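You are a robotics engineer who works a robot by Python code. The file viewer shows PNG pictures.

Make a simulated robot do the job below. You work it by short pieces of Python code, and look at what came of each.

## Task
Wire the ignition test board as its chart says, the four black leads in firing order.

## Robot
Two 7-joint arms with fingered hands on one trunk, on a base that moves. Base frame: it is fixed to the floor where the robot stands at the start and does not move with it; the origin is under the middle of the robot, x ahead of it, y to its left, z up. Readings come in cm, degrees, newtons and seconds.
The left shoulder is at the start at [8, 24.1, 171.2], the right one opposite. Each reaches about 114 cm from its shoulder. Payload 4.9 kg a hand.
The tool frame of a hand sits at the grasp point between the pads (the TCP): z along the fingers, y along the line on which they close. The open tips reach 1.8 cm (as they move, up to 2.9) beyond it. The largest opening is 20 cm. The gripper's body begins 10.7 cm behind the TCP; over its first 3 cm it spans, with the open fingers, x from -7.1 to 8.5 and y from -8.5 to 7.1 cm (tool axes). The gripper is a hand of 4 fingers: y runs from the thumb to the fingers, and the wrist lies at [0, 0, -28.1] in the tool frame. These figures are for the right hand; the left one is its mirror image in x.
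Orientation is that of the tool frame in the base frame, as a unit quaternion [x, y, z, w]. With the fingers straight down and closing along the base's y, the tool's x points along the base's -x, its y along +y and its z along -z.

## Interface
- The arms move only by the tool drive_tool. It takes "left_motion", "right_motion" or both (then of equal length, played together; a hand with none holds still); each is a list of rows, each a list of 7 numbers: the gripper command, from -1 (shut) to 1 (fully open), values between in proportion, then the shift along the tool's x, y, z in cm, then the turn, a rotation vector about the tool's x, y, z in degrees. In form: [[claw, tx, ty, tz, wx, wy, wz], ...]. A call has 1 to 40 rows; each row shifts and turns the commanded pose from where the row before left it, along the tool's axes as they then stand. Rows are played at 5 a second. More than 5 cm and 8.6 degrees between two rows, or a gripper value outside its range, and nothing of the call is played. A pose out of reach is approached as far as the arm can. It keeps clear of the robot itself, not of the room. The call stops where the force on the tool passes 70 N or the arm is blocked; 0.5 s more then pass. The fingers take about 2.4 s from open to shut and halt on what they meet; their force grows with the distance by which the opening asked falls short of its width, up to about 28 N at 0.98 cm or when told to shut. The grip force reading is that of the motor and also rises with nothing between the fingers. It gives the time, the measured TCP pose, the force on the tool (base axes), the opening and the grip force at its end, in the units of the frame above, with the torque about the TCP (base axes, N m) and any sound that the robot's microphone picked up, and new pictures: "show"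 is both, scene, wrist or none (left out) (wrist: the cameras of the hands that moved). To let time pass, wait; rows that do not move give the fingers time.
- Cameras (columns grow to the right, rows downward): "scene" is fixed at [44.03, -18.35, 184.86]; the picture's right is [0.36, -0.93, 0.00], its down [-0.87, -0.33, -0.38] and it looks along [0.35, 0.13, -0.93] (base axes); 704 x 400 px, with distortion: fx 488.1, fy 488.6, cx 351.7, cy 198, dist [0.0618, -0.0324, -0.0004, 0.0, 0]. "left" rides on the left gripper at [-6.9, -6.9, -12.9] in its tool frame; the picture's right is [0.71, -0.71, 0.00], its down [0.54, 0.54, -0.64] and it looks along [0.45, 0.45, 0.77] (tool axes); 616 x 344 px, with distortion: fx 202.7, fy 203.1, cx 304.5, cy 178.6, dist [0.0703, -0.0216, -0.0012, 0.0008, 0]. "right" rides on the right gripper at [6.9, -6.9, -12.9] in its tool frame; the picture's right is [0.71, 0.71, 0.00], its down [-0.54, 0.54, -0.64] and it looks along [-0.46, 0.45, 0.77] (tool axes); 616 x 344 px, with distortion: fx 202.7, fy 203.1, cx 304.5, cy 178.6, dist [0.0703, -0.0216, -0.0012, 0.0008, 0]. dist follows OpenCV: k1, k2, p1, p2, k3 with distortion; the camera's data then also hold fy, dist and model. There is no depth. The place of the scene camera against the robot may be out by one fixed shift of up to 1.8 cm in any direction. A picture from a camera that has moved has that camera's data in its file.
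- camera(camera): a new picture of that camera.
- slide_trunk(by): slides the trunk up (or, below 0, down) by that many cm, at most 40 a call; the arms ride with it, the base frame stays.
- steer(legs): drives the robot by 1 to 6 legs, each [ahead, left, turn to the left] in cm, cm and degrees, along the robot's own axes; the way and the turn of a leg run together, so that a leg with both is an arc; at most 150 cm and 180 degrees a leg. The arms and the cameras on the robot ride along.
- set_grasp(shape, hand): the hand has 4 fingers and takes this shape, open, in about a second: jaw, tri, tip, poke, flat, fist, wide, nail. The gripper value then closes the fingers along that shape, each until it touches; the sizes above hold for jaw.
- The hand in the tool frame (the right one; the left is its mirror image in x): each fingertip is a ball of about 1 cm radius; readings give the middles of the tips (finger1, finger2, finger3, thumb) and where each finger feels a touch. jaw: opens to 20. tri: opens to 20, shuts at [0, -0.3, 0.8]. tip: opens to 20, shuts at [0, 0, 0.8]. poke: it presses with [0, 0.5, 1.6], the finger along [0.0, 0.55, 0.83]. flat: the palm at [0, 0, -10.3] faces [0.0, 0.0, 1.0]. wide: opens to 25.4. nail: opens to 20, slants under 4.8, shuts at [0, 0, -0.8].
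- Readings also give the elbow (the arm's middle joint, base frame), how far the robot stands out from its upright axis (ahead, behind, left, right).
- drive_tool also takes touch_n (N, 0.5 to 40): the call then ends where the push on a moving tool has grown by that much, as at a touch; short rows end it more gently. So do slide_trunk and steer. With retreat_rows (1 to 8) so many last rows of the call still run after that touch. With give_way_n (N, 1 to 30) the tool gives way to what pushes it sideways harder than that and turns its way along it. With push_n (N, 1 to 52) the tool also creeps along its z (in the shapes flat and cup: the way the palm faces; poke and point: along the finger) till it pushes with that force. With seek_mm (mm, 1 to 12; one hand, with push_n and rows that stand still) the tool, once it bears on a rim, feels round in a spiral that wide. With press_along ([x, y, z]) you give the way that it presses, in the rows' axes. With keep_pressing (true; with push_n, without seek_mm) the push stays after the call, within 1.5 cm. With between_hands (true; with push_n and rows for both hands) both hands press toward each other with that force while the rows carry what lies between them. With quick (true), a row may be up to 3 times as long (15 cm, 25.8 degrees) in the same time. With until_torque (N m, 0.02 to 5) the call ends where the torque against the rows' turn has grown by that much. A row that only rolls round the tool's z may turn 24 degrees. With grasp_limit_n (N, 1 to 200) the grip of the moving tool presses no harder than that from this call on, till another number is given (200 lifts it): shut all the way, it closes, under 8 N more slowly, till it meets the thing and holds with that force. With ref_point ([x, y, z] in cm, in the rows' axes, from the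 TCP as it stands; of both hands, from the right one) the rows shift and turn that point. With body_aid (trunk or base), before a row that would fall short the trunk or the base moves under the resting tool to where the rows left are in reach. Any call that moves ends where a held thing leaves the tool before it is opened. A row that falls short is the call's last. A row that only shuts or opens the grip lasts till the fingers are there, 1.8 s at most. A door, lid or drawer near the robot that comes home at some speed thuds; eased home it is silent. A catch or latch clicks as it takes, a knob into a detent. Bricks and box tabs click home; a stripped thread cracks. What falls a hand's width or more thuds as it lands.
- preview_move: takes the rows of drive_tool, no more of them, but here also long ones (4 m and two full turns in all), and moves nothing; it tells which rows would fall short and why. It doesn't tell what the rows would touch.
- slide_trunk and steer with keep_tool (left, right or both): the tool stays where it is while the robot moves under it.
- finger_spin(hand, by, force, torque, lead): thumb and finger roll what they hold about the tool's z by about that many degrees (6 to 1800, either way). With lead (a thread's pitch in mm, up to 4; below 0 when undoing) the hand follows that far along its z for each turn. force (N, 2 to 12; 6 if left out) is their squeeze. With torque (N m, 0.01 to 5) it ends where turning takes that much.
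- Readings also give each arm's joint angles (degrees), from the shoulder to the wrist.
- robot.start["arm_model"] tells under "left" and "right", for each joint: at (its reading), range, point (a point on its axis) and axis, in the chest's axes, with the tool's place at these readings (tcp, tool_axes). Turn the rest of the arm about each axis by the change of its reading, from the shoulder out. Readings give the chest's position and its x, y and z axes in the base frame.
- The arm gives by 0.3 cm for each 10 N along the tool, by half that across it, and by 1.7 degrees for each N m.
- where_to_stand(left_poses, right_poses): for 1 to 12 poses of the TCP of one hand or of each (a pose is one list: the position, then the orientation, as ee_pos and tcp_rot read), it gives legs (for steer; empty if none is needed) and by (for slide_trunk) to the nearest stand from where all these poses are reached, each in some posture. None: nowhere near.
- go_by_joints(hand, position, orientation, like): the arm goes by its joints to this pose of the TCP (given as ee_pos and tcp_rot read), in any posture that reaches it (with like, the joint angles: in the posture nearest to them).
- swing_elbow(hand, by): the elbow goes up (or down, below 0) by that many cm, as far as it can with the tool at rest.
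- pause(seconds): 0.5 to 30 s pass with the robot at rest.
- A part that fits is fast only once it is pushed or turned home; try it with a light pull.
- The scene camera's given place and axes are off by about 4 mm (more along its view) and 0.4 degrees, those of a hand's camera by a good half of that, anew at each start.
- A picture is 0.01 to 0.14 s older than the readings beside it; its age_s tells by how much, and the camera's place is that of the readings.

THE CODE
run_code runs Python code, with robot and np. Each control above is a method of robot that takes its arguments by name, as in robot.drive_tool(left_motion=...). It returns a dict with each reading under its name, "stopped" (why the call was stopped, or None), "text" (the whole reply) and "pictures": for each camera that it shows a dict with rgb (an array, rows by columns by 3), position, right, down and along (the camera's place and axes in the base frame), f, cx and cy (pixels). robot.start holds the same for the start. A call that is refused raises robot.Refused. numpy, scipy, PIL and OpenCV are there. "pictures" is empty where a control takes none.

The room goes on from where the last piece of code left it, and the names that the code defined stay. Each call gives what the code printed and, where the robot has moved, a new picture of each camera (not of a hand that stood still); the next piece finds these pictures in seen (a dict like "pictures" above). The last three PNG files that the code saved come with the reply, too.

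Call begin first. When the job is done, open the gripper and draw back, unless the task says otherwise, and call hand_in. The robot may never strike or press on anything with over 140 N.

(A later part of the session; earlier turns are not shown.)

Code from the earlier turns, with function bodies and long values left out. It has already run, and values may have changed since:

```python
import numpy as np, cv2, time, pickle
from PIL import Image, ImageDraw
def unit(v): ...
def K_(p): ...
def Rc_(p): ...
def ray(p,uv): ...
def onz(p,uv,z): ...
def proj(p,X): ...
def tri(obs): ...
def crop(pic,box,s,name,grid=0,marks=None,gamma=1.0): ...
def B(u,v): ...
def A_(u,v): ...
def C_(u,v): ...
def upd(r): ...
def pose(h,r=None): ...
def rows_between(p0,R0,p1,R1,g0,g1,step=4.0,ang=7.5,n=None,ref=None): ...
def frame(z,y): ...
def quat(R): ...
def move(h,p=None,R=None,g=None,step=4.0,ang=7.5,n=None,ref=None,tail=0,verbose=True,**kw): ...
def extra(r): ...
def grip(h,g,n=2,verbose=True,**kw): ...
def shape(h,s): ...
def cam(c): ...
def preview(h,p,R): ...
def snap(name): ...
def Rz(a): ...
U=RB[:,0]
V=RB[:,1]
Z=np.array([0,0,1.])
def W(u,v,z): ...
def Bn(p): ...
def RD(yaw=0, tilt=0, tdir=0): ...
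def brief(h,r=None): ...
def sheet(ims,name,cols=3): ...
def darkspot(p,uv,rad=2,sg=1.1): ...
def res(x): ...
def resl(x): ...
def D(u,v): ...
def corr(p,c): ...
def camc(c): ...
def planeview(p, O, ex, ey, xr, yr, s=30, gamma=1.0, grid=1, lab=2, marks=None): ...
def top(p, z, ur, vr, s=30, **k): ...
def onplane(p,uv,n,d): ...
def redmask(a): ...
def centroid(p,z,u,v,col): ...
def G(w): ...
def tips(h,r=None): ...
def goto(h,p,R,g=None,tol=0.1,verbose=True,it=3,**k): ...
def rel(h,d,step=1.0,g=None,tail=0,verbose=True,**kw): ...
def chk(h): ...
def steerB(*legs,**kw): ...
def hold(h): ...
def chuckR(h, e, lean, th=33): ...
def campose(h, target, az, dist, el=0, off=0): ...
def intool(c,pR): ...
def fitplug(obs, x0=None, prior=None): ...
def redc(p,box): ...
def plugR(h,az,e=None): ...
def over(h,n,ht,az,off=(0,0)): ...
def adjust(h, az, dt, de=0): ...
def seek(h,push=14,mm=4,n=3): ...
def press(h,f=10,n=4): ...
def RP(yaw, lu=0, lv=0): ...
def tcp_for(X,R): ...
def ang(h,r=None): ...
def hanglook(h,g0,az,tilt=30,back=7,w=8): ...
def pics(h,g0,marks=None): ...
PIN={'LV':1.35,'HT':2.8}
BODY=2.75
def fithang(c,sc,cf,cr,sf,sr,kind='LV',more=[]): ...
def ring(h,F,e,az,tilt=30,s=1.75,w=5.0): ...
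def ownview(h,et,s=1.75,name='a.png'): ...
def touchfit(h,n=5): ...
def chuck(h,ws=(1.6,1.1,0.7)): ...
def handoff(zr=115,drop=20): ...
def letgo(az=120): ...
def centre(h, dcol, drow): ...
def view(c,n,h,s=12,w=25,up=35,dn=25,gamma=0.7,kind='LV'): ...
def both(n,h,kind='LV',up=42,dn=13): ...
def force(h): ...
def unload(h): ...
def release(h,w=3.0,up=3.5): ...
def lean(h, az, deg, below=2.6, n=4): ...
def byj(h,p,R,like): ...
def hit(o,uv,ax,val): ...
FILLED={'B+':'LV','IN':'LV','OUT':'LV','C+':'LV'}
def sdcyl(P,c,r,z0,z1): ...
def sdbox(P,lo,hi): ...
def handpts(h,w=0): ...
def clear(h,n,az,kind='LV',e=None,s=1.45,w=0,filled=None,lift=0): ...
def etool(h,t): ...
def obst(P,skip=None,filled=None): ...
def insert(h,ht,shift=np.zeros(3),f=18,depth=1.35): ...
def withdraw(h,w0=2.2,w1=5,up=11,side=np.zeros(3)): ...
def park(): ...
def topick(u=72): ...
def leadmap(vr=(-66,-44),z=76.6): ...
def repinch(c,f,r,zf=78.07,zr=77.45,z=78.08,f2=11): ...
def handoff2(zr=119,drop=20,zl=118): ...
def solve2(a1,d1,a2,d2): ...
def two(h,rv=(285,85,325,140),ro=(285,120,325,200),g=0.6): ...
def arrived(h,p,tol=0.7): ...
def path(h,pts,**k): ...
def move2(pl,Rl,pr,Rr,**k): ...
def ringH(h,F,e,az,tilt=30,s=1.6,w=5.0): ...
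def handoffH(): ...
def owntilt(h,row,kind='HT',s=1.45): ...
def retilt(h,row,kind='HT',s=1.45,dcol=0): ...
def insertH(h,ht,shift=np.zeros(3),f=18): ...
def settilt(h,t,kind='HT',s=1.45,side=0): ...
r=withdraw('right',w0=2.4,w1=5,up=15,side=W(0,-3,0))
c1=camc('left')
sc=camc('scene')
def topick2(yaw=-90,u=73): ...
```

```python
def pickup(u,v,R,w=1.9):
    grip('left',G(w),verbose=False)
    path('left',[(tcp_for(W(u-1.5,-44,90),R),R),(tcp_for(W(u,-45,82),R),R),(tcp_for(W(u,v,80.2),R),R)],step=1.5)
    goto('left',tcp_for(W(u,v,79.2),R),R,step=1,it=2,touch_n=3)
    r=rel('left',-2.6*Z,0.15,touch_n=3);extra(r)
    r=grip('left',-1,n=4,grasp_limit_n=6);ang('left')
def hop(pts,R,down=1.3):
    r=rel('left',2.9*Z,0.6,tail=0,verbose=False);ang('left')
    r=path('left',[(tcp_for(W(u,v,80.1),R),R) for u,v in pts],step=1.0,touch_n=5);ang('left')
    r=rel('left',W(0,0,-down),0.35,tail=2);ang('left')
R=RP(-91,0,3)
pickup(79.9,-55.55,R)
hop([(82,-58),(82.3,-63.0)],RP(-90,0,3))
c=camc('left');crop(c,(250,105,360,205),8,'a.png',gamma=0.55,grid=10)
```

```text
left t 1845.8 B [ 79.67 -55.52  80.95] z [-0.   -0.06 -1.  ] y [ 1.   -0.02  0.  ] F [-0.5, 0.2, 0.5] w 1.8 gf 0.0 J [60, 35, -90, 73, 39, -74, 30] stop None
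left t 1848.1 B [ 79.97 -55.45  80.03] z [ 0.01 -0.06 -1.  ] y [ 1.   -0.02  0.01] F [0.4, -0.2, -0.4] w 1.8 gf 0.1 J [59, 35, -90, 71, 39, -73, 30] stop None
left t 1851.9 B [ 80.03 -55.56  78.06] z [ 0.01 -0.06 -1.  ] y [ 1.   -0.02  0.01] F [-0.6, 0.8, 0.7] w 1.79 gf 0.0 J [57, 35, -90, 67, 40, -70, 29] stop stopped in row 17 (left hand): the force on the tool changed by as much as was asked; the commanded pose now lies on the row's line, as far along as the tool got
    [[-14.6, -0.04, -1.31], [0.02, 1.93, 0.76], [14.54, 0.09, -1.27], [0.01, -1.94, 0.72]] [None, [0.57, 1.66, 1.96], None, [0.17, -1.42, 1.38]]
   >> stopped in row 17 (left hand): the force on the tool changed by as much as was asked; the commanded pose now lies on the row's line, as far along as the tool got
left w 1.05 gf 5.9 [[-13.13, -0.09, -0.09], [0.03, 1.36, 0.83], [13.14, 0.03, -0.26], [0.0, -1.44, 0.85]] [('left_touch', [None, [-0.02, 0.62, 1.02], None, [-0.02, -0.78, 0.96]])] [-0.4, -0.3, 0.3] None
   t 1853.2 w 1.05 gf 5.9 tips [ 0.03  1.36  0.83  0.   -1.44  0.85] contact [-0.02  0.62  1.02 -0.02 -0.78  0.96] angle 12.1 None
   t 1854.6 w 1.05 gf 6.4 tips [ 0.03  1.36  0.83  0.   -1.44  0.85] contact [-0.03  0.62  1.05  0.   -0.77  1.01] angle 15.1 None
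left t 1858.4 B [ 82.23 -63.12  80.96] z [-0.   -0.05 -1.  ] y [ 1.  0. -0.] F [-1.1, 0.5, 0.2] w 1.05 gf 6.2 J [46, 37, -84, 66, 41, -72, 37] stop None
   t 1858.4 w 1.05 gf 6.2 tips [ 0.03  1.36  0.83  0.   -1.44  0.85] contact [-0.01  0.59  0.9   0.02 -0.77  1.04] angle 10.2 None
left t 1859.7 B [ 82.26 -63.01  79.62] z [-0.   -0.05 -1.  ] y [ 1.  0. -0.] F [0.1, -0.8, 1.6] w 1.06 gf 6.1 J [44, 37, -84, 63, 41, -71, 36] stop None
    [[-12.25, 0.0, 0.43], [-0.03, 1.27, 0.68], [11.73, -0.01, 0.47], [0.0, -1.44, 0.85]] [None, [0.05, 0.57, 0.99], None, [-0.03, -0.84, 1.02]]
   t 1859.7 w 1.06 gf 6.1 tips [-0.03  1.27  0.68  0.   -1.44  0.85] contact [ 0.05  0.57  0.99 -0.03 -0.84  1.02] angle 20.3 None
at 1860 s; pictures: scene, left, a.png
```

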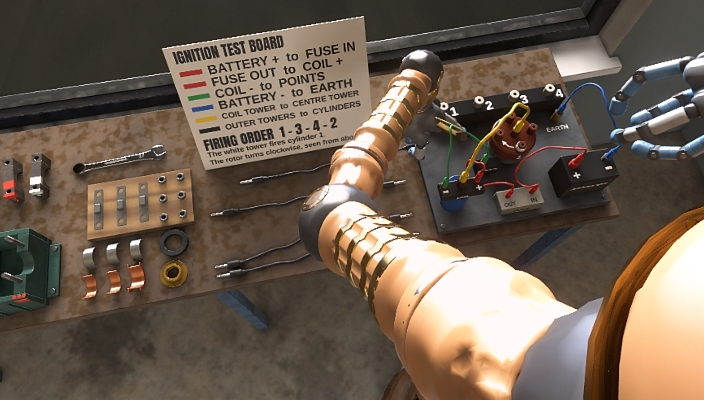

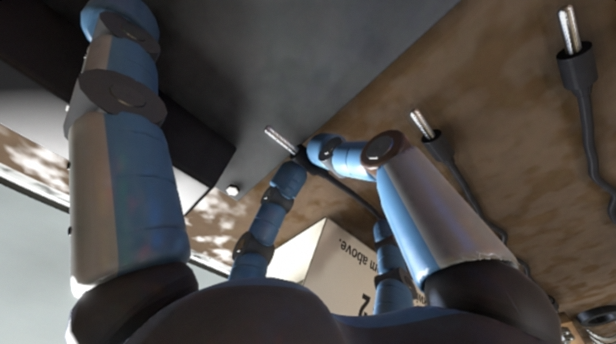

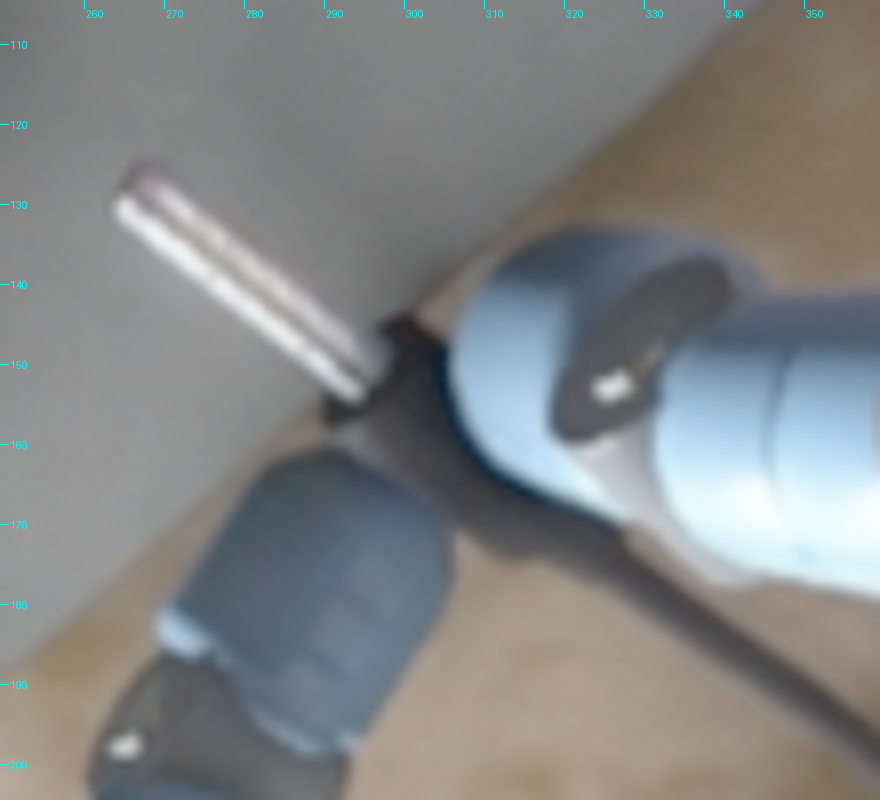

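```python
import inspect, types
names=[k for k,v in globals().items() if isinstance(v,types.FunctionType)]
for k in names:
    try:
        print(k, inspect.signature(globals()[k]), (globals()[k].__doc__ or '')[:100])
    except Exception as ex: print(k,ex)
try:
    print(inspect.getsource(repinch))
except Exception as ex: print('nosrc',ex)
print(pose('left'),pose('right'))
```

```text
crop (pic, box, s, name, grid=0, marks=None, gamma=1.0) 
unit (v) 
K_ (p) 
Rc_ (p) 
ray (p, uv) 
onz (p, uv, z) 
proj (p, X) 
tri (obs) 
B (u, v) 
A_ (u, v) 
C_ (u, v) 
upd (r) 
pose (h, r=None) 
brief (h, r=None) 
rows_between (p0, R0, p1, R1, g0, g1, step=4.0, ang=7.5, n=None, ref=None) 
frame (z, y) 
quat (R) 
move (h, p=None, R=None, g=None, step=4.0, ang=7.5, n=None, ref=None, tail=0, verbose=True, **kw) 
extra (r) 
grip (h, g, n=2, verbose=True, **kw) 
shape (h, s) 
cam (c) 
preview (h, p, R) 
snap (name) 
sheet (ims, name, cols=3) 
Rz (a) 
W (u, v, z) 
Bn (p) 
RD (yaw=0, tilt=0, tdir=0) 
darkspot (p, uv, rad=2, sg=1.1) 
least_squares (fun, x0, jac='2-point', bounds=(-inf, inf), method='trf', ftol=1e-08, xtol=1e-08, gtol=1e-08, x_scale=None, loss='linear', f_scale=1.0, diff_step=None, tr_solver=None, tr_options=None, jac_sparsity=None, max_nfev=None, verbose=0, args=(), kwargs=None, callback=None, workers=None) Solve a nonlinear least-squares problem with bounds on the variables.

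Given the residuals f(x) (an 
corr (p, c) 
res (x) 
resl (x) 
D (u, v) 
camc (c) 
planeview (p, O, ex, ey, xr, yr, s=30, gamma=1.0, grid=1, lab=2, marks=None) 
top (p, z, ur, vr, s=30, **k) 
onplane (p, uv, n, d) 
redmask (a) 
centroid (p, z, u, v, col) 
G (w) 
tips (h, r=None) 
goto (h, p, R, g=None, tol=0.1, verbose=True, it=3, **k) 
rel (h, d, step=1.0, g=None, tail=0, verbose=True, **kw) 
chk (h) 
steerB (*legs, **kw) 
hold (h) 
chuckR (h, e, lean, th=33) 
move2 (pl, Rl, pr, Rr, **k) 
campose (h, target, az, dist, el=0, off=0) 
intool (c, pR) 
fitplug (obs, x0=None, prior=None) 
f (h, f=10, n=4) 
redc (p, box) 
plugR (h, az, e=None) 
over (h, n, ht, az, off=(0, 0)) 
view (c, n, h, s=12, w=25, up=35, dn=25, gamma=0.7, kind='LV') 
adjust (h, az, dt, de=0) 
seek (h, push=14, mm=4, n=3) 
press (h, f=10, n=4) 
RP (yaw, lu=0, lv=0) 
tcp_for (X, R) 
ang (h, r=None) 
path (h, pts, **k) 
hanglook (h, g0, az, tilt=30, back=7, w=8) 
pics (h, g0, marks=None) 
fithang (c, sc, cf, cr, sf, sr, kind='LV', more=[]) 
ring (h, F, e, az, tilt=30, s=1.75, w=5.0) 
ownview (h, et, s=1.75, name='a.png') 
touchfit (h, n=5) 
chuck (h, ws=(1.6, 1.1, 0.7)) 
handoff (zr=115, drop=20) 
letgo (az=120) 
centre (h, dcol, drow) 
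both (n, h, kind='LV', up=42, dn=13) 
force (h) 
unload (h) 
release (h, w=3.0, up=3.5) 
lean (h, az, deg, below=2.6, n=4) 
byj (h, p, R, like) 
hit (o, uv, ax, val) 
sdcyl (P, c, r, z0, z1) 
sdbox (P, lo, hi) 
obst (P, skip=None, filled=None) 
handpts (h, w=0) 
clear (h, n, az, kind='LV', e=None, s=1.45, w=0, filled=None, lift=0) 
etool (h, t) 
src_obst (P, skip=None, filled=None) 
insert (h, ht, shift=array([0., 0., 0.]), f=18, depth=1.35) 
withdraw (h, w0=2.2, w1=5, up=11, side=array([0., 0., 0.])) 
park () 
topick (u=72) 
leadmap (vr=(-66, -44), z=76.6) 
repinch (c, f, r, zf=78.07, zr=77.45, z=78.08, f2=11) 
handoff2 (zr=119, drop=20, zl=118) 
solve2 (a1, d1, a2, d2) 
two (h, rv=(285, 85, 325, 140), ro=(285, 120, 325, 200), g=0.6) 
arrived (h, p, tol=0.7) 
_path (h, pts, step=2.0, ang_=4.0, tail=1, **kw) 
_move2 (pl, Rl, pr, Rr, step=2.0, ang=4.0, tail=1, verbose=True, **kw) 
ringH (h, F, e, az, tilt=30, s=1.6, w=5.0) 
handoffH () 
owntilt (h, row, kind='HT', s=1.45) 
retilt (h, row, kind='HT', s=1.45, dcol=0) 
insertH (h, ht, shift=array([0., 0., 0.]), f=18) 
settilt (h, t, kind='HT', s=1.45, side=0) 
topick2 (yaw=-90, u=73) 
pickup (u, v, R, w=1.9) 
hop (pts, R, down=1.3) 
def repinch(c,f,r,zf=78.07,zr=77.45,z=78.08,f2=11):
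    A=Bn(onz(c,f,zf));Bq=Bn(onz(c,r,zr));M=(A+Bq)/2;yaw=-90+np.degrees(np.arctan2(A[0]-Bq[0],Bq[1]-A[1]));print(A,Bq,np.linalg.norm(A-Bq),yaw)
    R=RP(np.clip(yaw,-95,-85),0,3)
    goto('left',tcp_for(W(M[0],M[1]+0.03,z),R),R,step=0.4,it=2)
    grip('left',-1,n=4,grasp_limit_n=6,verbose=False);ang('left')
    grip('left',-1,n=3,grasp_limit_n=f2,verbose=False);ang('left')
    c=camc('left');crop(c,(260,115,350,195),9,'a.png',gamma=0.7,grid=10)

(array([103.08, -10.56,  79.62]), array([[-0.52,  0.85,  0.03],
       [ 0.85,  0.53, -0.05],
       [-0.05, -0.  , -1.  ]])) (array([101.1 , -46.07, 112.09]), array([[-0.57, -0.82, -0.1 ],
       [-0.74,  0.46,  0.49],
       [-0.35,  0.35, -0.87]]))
at 1860 s; pictures: none, as the robot has not moved
```

```python
c=camc('left');crop(c,(260,115,350,195),9,'a.png',gamma=0.7,grid=10)
```

```text
at 1860 s; pictures: a.png
```

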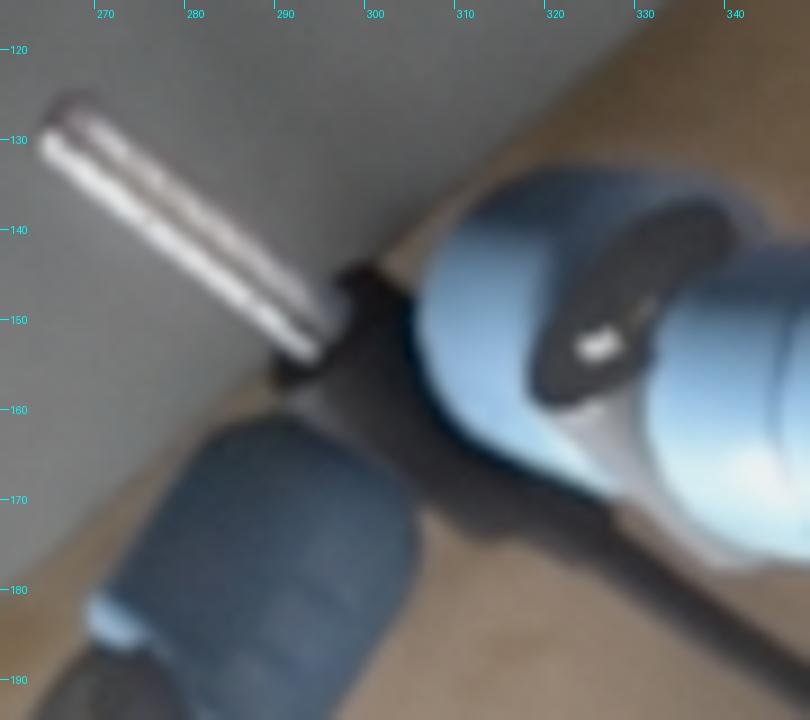

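```python
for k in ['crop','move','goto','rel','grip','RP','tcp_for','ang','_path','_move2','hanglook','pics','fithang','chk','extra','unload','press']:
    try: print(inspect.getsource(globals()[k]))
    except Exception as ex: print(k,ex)
print(PIN,BODY,FILLED)
sc=camc('scene');Image.fromarray(sc['rgb']).resize((1408,800)).save('a.png')
```

```text
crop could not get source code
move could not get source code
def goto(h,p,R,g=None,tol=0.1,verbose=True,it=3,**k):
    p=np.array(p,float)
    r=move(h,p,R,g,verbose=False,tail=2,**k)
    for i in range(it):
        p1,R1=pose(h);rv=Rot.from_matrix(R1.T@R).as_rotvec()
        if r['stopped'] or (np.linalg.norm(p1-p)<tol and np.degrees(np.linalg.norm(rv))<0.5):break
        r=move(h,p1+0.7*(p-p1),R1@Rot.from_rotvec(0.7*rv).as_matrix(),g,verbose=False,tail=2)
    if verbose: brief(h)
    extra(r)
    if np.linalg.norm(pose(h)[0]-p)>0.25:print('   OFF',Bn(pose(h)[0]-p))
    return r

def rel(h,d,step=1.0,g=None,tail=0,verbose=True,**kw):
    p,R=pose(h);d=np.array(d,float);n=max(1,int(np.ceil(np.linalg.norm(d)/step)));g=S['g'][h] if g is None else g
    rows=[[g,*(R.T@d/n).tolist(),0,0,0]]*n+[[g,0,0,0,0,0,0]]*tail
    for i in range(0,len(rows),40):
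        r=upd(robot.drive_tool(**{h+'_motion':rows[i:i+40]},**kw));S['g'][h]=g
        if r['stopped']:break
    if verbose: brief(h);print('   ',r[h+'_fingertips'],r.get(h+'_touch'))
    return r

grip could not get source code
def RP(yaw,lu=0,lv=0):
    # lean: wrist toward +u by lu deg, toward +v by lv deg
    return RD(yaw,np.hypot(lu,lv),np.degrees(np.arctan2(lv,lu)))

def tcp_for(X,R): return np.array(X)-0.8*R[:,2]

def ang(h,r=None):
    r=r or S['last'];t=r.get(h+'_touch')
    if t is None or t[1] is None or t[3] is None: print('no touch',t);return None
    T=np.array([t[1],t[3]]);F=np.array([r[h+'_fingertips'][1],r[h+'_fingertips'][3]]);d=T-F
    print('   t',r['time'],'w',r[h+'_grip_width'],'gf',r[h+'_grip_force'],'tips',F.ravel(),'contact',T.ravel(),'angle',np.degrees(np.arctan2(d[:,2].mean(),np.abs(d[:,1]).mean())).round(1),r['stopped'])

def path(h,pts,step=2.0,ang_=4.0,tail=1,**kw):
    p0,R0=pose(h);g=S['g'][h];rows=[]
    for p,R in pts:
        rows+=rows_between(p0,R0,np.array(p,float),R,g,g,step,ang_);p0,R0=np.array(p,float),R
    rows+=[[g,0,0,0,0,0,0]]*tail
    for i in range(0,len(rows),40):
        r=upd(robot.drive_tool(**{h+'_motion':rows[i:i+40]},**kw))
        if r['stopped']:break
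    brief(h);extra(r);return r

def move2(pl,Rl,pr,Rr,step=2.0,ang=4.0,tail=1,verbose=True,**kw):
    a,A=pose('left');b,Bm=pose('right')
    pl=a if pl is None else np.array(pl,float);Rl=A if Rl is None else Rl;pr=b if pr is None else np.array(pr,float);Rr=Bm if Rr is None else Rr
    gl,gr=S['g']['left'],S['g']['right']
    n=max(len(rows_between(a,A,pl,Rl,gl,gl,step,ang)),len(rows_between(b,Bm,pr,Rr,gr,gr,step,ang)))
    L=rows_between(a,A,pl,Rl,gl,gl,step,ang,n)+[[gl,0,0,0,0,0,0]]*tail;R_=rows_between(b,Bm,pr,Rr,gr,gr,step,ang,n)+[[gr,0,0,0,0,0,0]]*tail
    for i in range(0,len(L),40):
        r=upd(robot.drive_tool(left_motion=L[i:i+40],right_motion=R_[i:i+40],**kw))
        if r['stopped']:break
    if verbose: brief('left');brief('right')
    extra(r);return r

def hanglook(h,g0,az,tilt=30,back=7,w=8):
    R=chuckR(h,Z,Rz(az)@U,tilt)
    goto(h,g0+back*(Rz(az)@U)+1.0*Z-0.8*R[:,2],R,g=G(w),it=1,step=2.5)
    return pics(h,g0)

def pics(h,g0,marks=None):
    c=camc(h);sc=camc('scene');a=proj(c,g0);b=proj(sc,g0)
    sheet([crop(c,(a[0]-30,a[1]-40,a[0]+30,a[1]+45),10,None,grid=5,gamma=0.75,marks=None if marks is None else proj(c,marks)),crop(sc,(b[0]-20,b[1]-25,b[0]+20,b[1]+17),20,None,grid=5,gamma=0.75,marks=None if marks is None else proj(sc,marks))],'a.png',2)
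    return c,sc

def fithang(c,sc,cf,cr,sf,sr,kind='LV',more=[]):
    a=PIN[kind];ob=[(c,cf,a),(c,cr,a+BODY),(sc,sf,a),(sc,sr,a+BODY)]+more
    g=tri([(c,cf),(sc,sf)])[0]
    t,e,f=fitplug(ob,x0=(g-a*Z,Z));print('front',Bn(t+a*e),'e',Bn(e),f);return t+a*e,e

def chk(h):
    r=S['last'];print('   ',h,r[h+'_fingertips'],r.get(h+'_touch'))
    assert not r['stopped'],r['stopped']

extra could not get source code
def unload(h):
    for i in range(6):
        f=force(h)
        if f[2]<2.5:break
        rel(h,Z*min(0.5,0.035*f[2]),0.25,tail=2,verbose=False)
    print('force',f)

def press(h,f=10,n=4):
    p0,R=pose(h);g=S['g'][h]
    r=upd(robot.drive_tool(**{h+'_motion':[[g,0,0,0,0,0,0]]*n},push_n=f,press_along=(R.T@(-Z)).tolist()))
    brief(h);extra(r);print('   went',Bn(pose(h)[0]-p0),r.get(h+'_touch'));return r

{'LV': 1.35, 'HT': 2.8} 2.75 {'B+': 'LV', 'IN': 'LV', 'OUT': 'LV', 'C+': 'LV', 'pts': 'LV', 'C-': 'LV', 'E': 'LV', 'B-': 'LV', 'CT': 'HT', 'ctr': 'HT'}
at 1860 s; pictures: a.png
```

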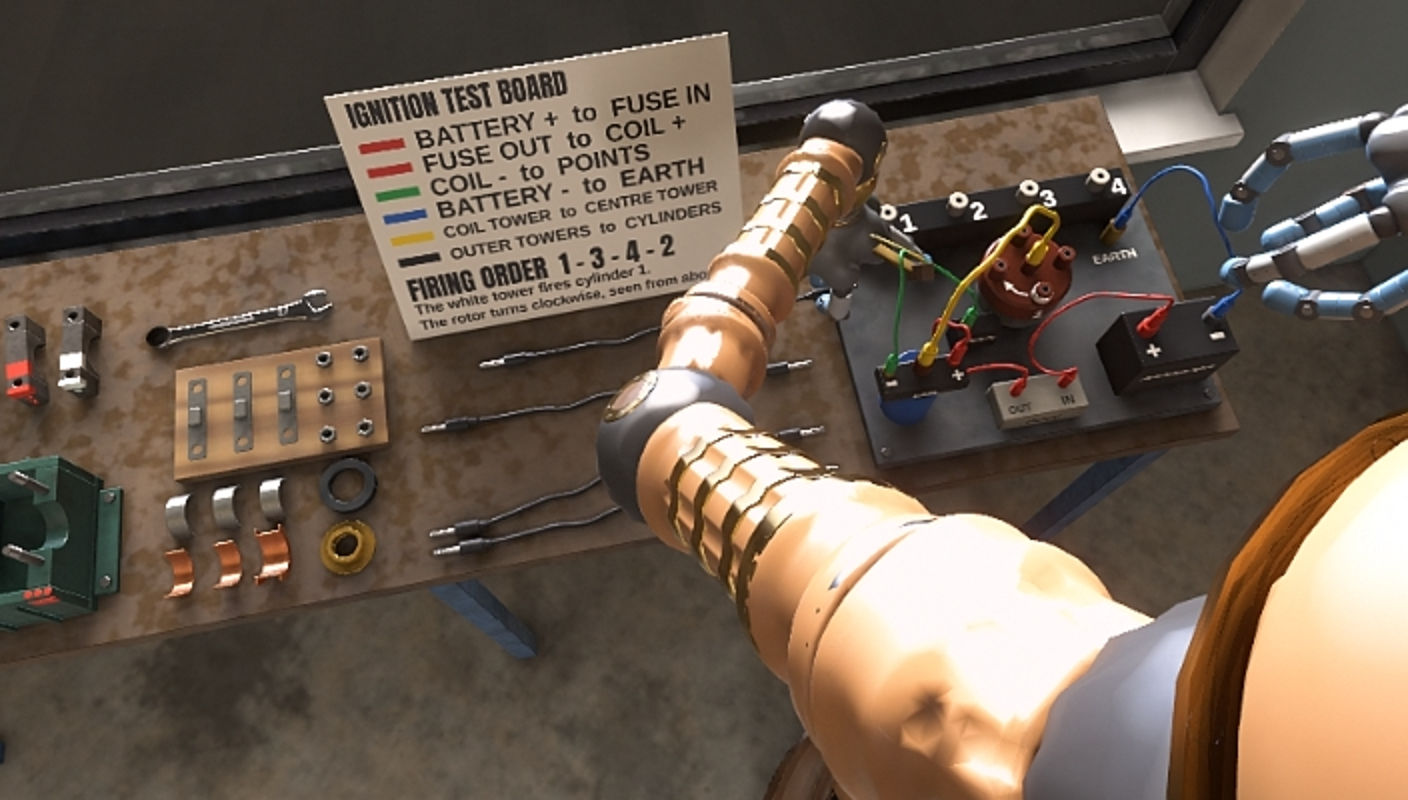

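```python
rel('left',W(0,-0.05,-0.12),0.2,tail=2,verbose=False);ang('left')
grip('left',G(2.6),n=3,verbose=False)
r=upd(robot.pause(seconds=1));brief('left')
c=camc('left');crop(c,(255,115,345,195),10,'a.png',gamma=0.6,grid=5)
```

```text
t 1860.4 w 1.08 gf 6.2 tips [-0.03  1.27  0.68  0.   -1.44  0.85] contact [-0.03  0.62  1.02 -0.05 -0.76  1.05] angle 22.1 None
left t 1863.3 B [ 82.33 -63.01  79.42] z [-0.   -0.05 -1.  ] y [ 1.  0. -0.] F [0.7, -0.1, -0.3] w 2.71 gf 0.1 J [44, 37, -84, 63, 41, -70, 36] stop None
at 1863 s; pictures: scene, left, a.png
```

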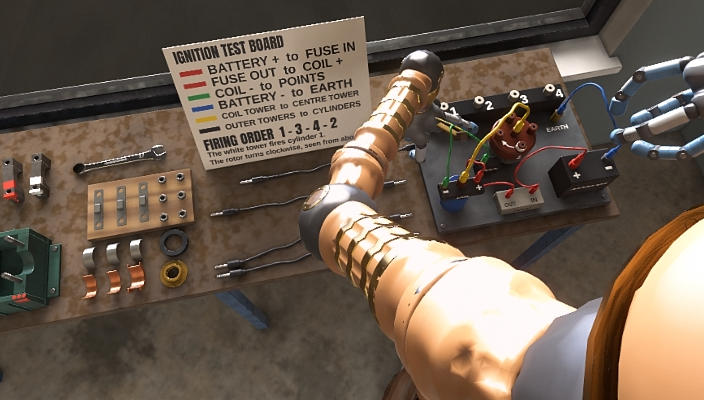

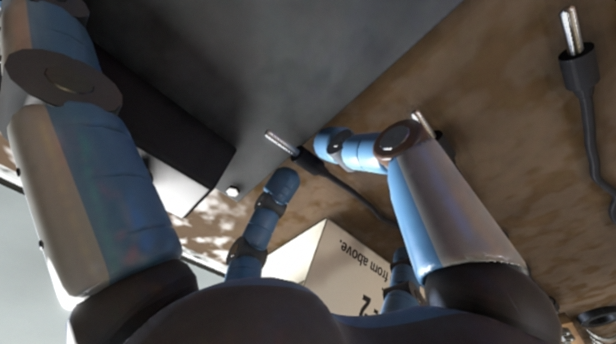

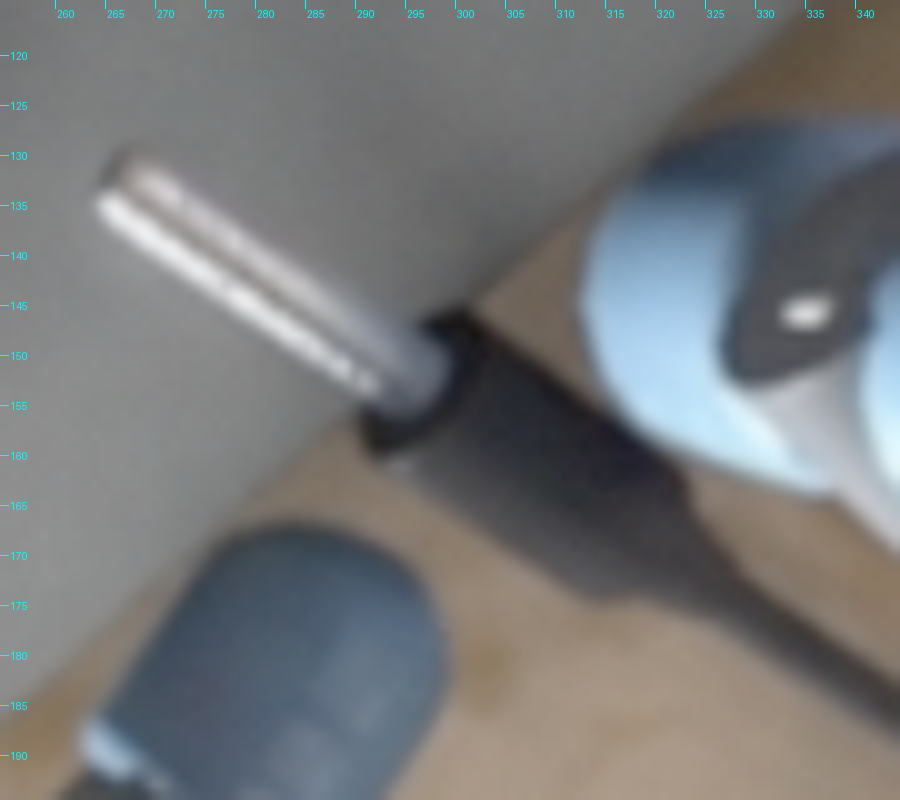

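```python
for z in (77.6,77.8,78.0,78.2):
    A=Bn(onz(c,(295.5,153),z));print(z,A)
    for zt in (z,z+0.3,z+0.6):
        T=Bn(onz(c,(265.5,132.5),zt));Rr=Bn(onz(c,(318,168.5),2*z-zt));print('   ',zt,T,np.linalg.norm(T-A).round(2),Rr,np.linalg.norm(Rr-A).round(2))
print(Bn(onz(c,(302,146),77.5)),Bn(onz(c,(288,158),77.5)))
```

```text
77.6 [ 82.87 -63.83  77.6 ]
    77.6 [ 83.27 -66.82  77.6 ] 3.02 [ 82.55 -61.29  77.6 ] 2.56
    77.89999999999999 [ 83.12 -66.87  77.9 ] 3.06 [ 82.69 -61.13  77.3 ] 2.72
    78.19999999999999 [ 82.97 -66.92  78.2 ] 3.15 [ 82.82 -60.97  77.  ] 2.92
77.8 [ 82.78 -63.9   77.8 ]
    77.8 [ 83.17 -66.85  77.8 ] 2.98 [ 82.46 -61.39  77.8 ] 2.53
    78.1 [ 83.02 -66.9   78.1 ] 3.02 [ 82.59 -61.23  77.5 ] 2.69
    78.39999999999999 [ 82.87 -66.95  78.4 ] 3.11 [ 82.73 -61.08  77.2 ] 2.89
78.0 [ 82.68 -63.97  78.  ]
    78.0 [ 83.07 -66.88  78.  ] 2.94 [ 82.37 -61.5   78.  ] 2.49
    78.3 [ 82.92 -66.93  78.3 ] 2.99 [ 82.5  -61.34  77.7 ] 2.65
    78.6 [ 82.77 -66.98  78.6 ] 3.07 [ 82.64 -61.18  77.4 ] 2.85
78.2 [ 82.58 -64.04  78.2 ]
    78.2 [ 82.97 -66.92  78.2 ] 2.9 [ 82.28 -61.6   78.2 ] 2.46
    78.5 [ 82.82 -66.97  78.5 ] 2.95 [ 82.41 -61.45  77.9 ] 2.62
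    78.8 [ 82.67 -67.01  78.8 ] 3.03 [ 82.55 -61.29  77.6 ] 2.82
[ 82.02 -63.88  77.5 ] [ 83.77 -63.9   77.5 ]
at 1863 s; pictures: none, as the robot has not moved
```

```python
repinch(c,(295.5,153),(318,168.5),zf=78.15,zr=77.75,z=78.12,f2=10)
```

```text
[ 82.61 -64.03  78.15] [ 82.48 -61.37  77.75] 2.692026767241249 -87.24281452084078
left t 1865.7 B [ 82.43 -62.58  78.98] z [ 0.   -0.06 -1.  ] y [1.   0.04 0.  ] F [0.0, 0.2, -0.3] w 2.71 gf 0.0 J [44, 36, -83, 62, 41, -70, 37] stop None
   t 1867.7 w 1.38 gf 6.0 tips [ 0.06  1.56  0.74  0.01 -1.45  0.64] contact [-0.01  0.74  0.67  0.   -0.69  0.67] angle -1.5 None
   t 1868.4 w 1.32 gf 10.0 tips [ 0.06  1.56  0.74  0.01 -1.45  0.64] contact [ 0.02  0.78  0.78 -0.01 -0.64  0.74] angle 5.0 None
at 1868 s; pictures: scene, left, a.png
```

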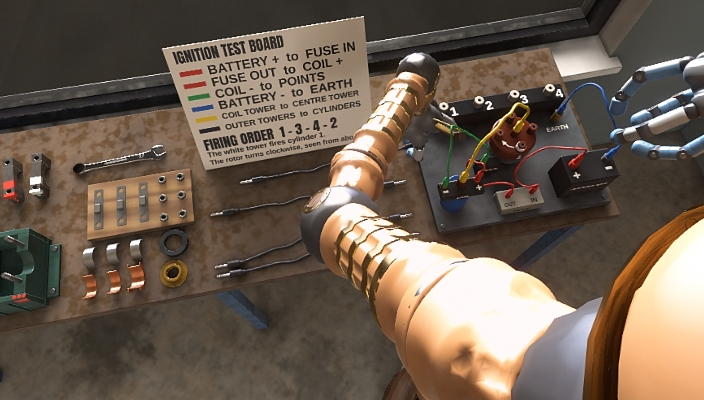

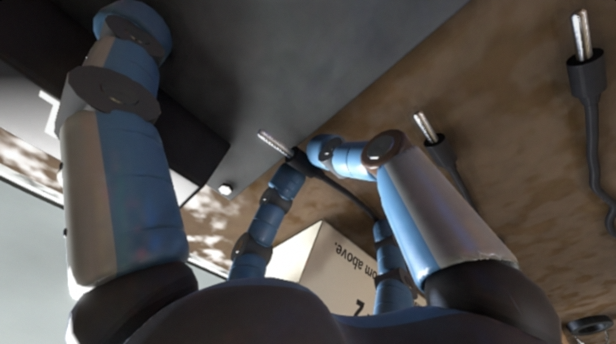

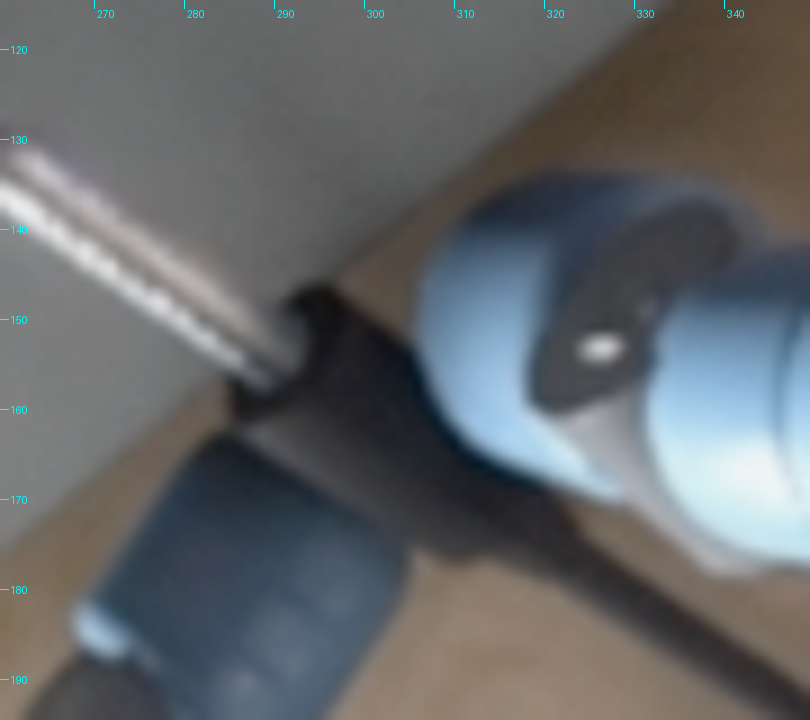

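```python
r=rel('left',W(0,0.5,2),0.6,verbose=False);ang('left')
r=path('left',[(W(81,-53,83),RP(-88,-2,4)),(W(79.5,-47,89),RP(-88,-5,8))],step=1.2,touch_n=6);ang('left')
```

```text
t 1869.6 w 1.32 gf 9.5 tips [ 0.06  1.56  0.74  0.01 -1.45  0.64] contact [-0.08  0.79  0.7   0.01 -0.7   0.71] angle 1.1 None
left t 1877.4 B [ 79.47 -47.08  89.01] z [ 0.09 -0.13 -0.99] y [1.   0.05 0.08] F [0.4, 0.2, -0.1] w 1.32 gf 10.3 J [80, 37, -94, 88, 42, -78, 26] stop None
   t 1877.4 w 1.32 gf 10.3 tips [ 0.06  1.56  0.74  0.01 -1.45  0.64] contact [ 0.04  0.81  0.77 -0.02 -0.67  0.72] angle 4.1 None
at 1877 s; pictures: scene, left
```

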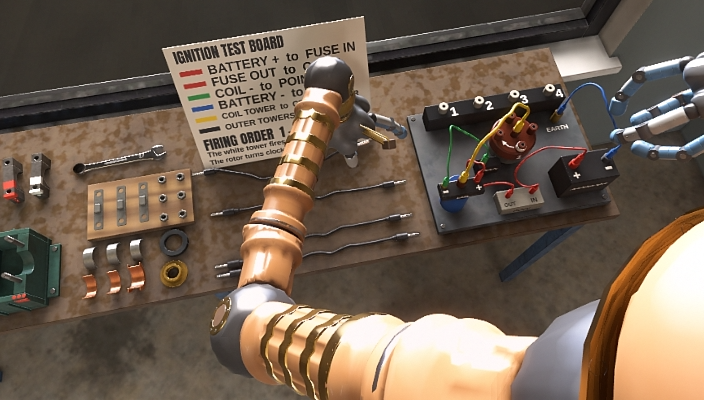

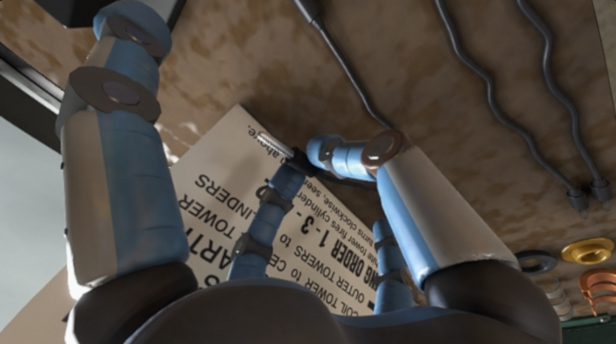

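```python
r=path('left',[(W(78.5,-44,103),RP(-90,-12,28)),(W(77,-42,113),RP(-90,-15,40))],step=1.2,ang_=2.5,touch_n=6);ang('left')
sc=camc('scene');crop(sc,(150,90,450,300),5,'a.png')
```

```text
left t 1888.0 B [ 77.02 -41.9  113.  ] z [ 0.23 -0.64 -0.73] y [0.97 0.08 0.24] F [-0.1, 0.1, -0.9] w 1.32 gf 9.8 J [99, 39, -80, 105, 78, -86, 10] stop None
   t 1888.0 w 1.32 gf 9.8 tips [ 0.06  1.56  0.74  0.01 -1.45  0.64] contact [-0.05  0.86  0.71 -0.07 -0.66  0.67] angle 0.0 None
at 1888 s; pictures: scene, left, a.png
```

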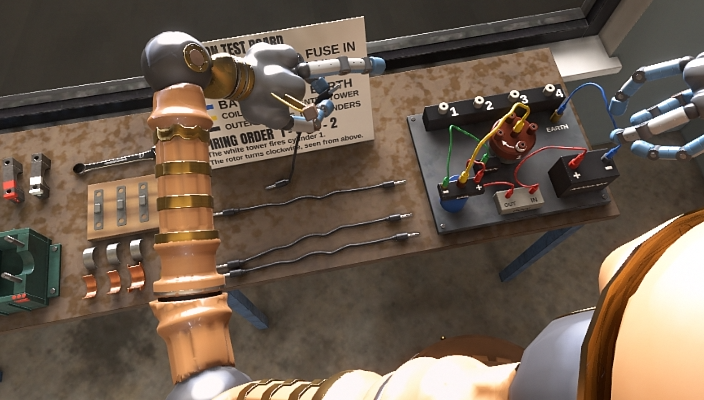

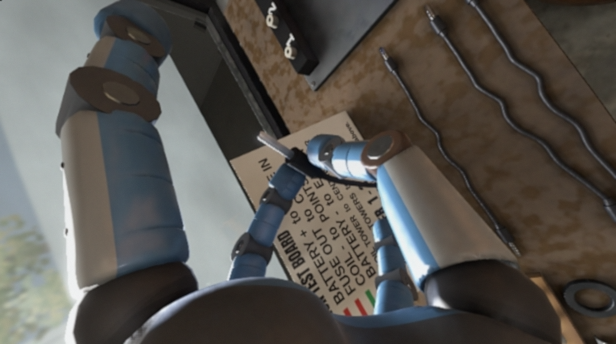

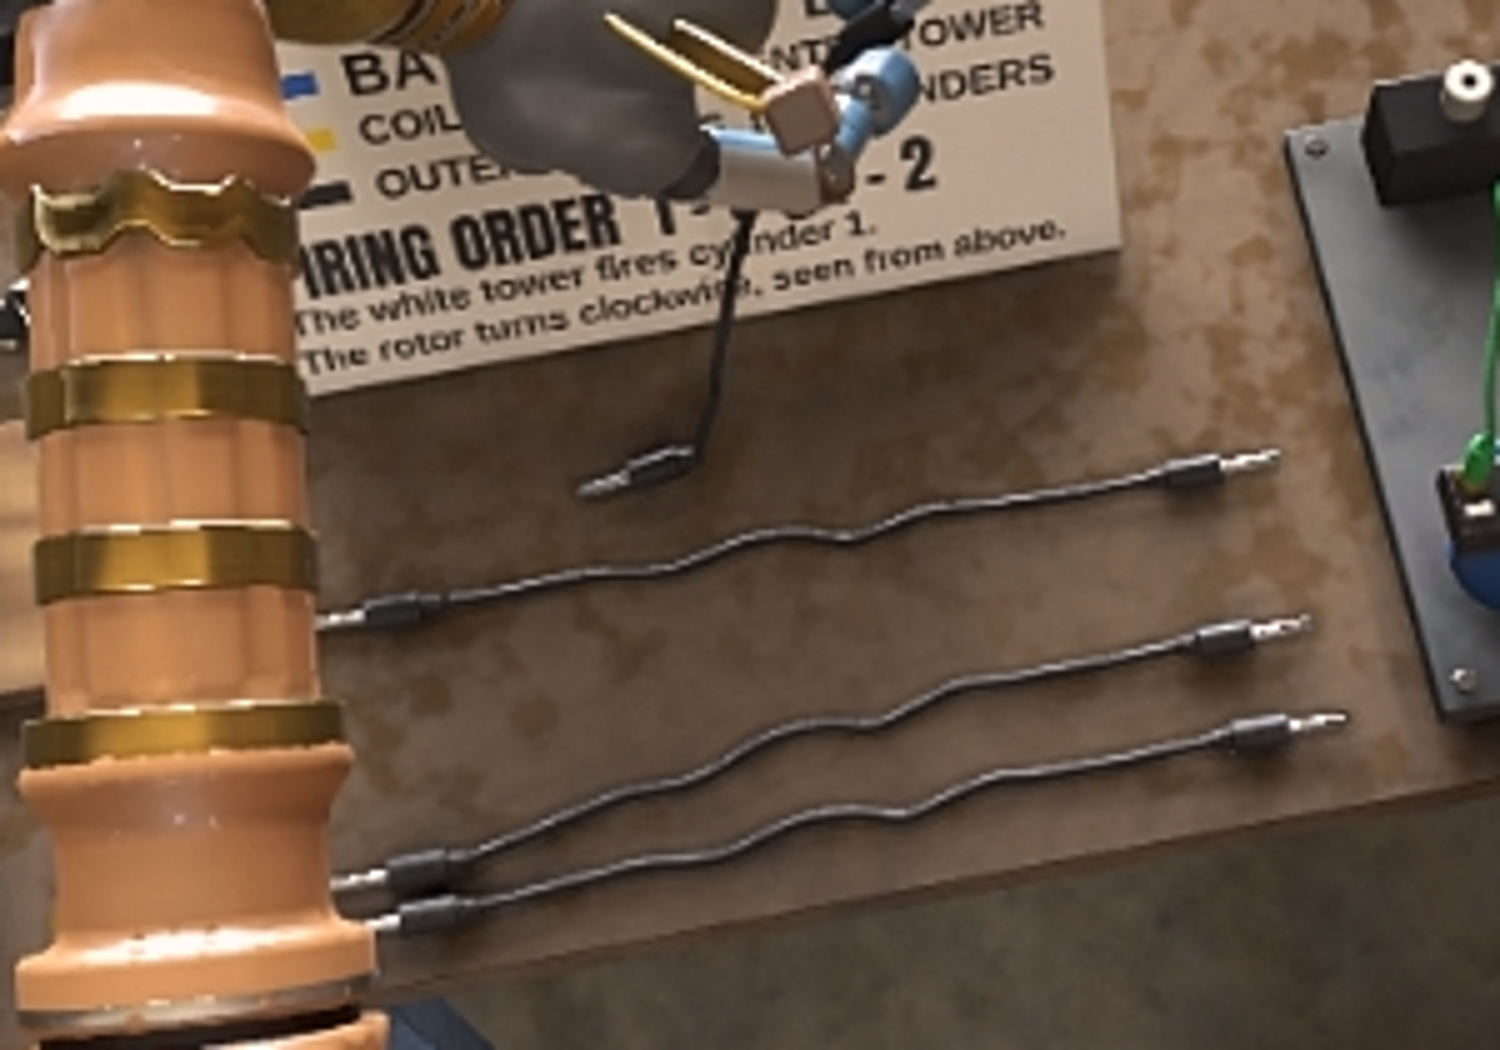

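```python
r=path('left',[(W(77,-42,123),RP(-90,-15,45)),(W(71.5,-49,132),RP(-90,-15,45))],step=1.2,ang_=2.5,touch_n=6);ang('left')
r=upd(robot.pause(seconds=2))
sc=camc('scene');crop(sc,(230,50,450,250),5,'a.png',grid=10)
```

```text
left t 1897.5 B [ 71.53 -48.95 131.89] z [ 0.23 -0.69 -0.68] y [0.97 0.1  0.23] F [0.1, 0.9, -0.6] w 1.31 gf 9.9 J [96, 46, -71, 126, 90, -90, 35] stop None
   t 1897.5 w 1.31 gf 9.9 tips [ 0.06  1.56  0.74  0.01 -1.45  0.64] contact [ 0.07  0.68  0.76 -0.12 -0.71  0.72] angle 3.5 None
at 1900 s; pictures: scene, left, a.png
```

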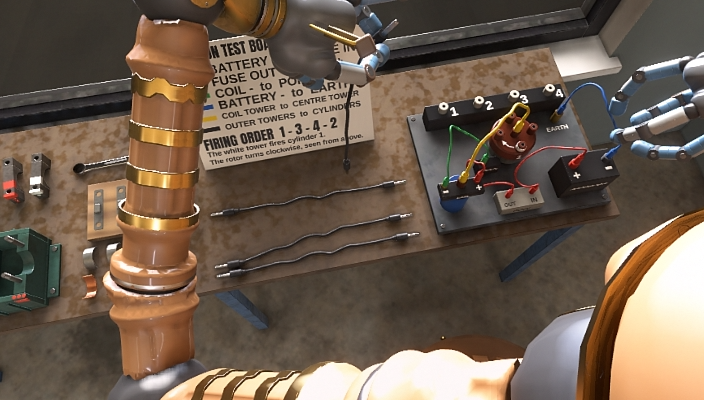

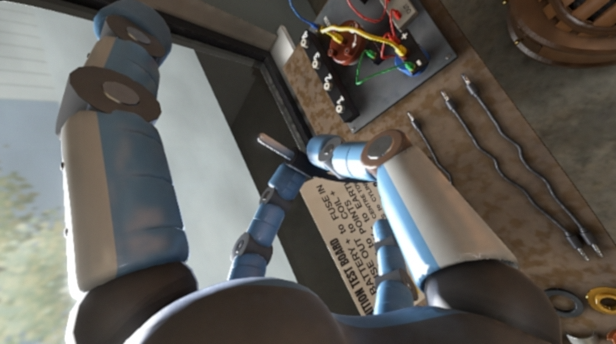

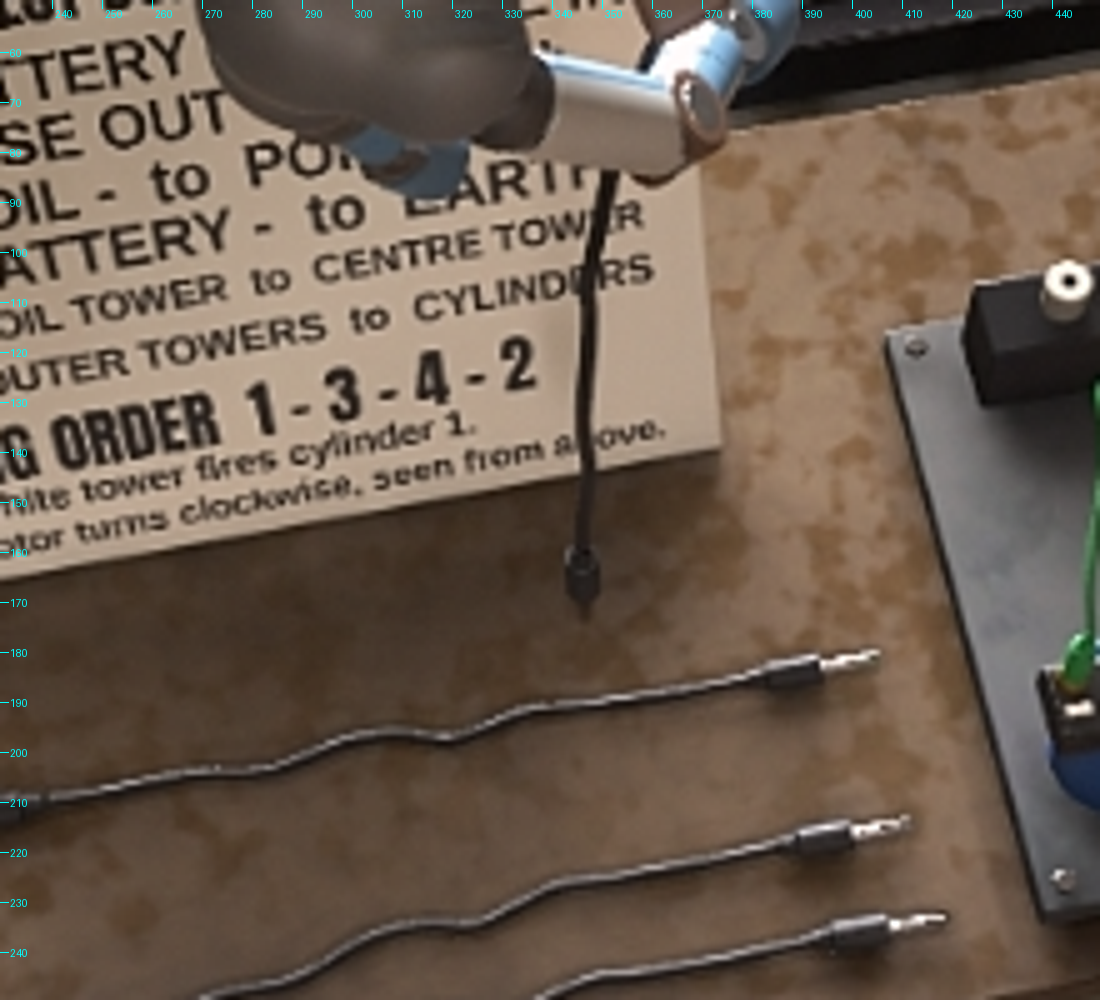

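```python
for z in (90,92,94): print(Bn(onz(sc,(346,168),z)))
g0=onz(sc,(346,165),93.5);print(Bn(g0))
r=move('right',W(68,-66,108),chuckR('right',Z,-V,30),g=G(8),step=3);extra(r)
hanglook('right',g0,-90,back=9)
r=upd(robot.pause(seconds=7));ang('left')
rc,sc=pics('right',g0)
```

```text
[ 74.09 -45.74  90.  ]
[ 73.12 -45.58  92.  ]
[ 72.15 -45.43  94.  ]
[ 73.07 -45.6   93.5 ]
right t 1903.6 B [ 67.95 -65.99 108.01] z [-0.    0.5  -0.87] y [-0.71  0.61  0.35] F [1.0, 0.4, -0.3] w 7.96 gf 0.0 J [-1, 22, -38, 98, 40, -97, -95] stop None
right t 1905.8 B [ 73.08 -55.02  95.25] z [ 0.    0.5  -0.86] y [-0.71  0.61  0.35] F [-0.2, 0.0, -0.6] w 7.95 gf 0.1 J [-16, 31, -39, 67, 43, -73, -98] stop None
   t 1912.8 w 1.36 gf 9.9 tips [ 0.01  1.49  0.67  0.   -1.38  0.71] contact [-0.04  0.64  0.73 -0.07 -0.7   0.7 ] angle 1.9 None
at 1913 s; pictures: scene, right, a.png
```

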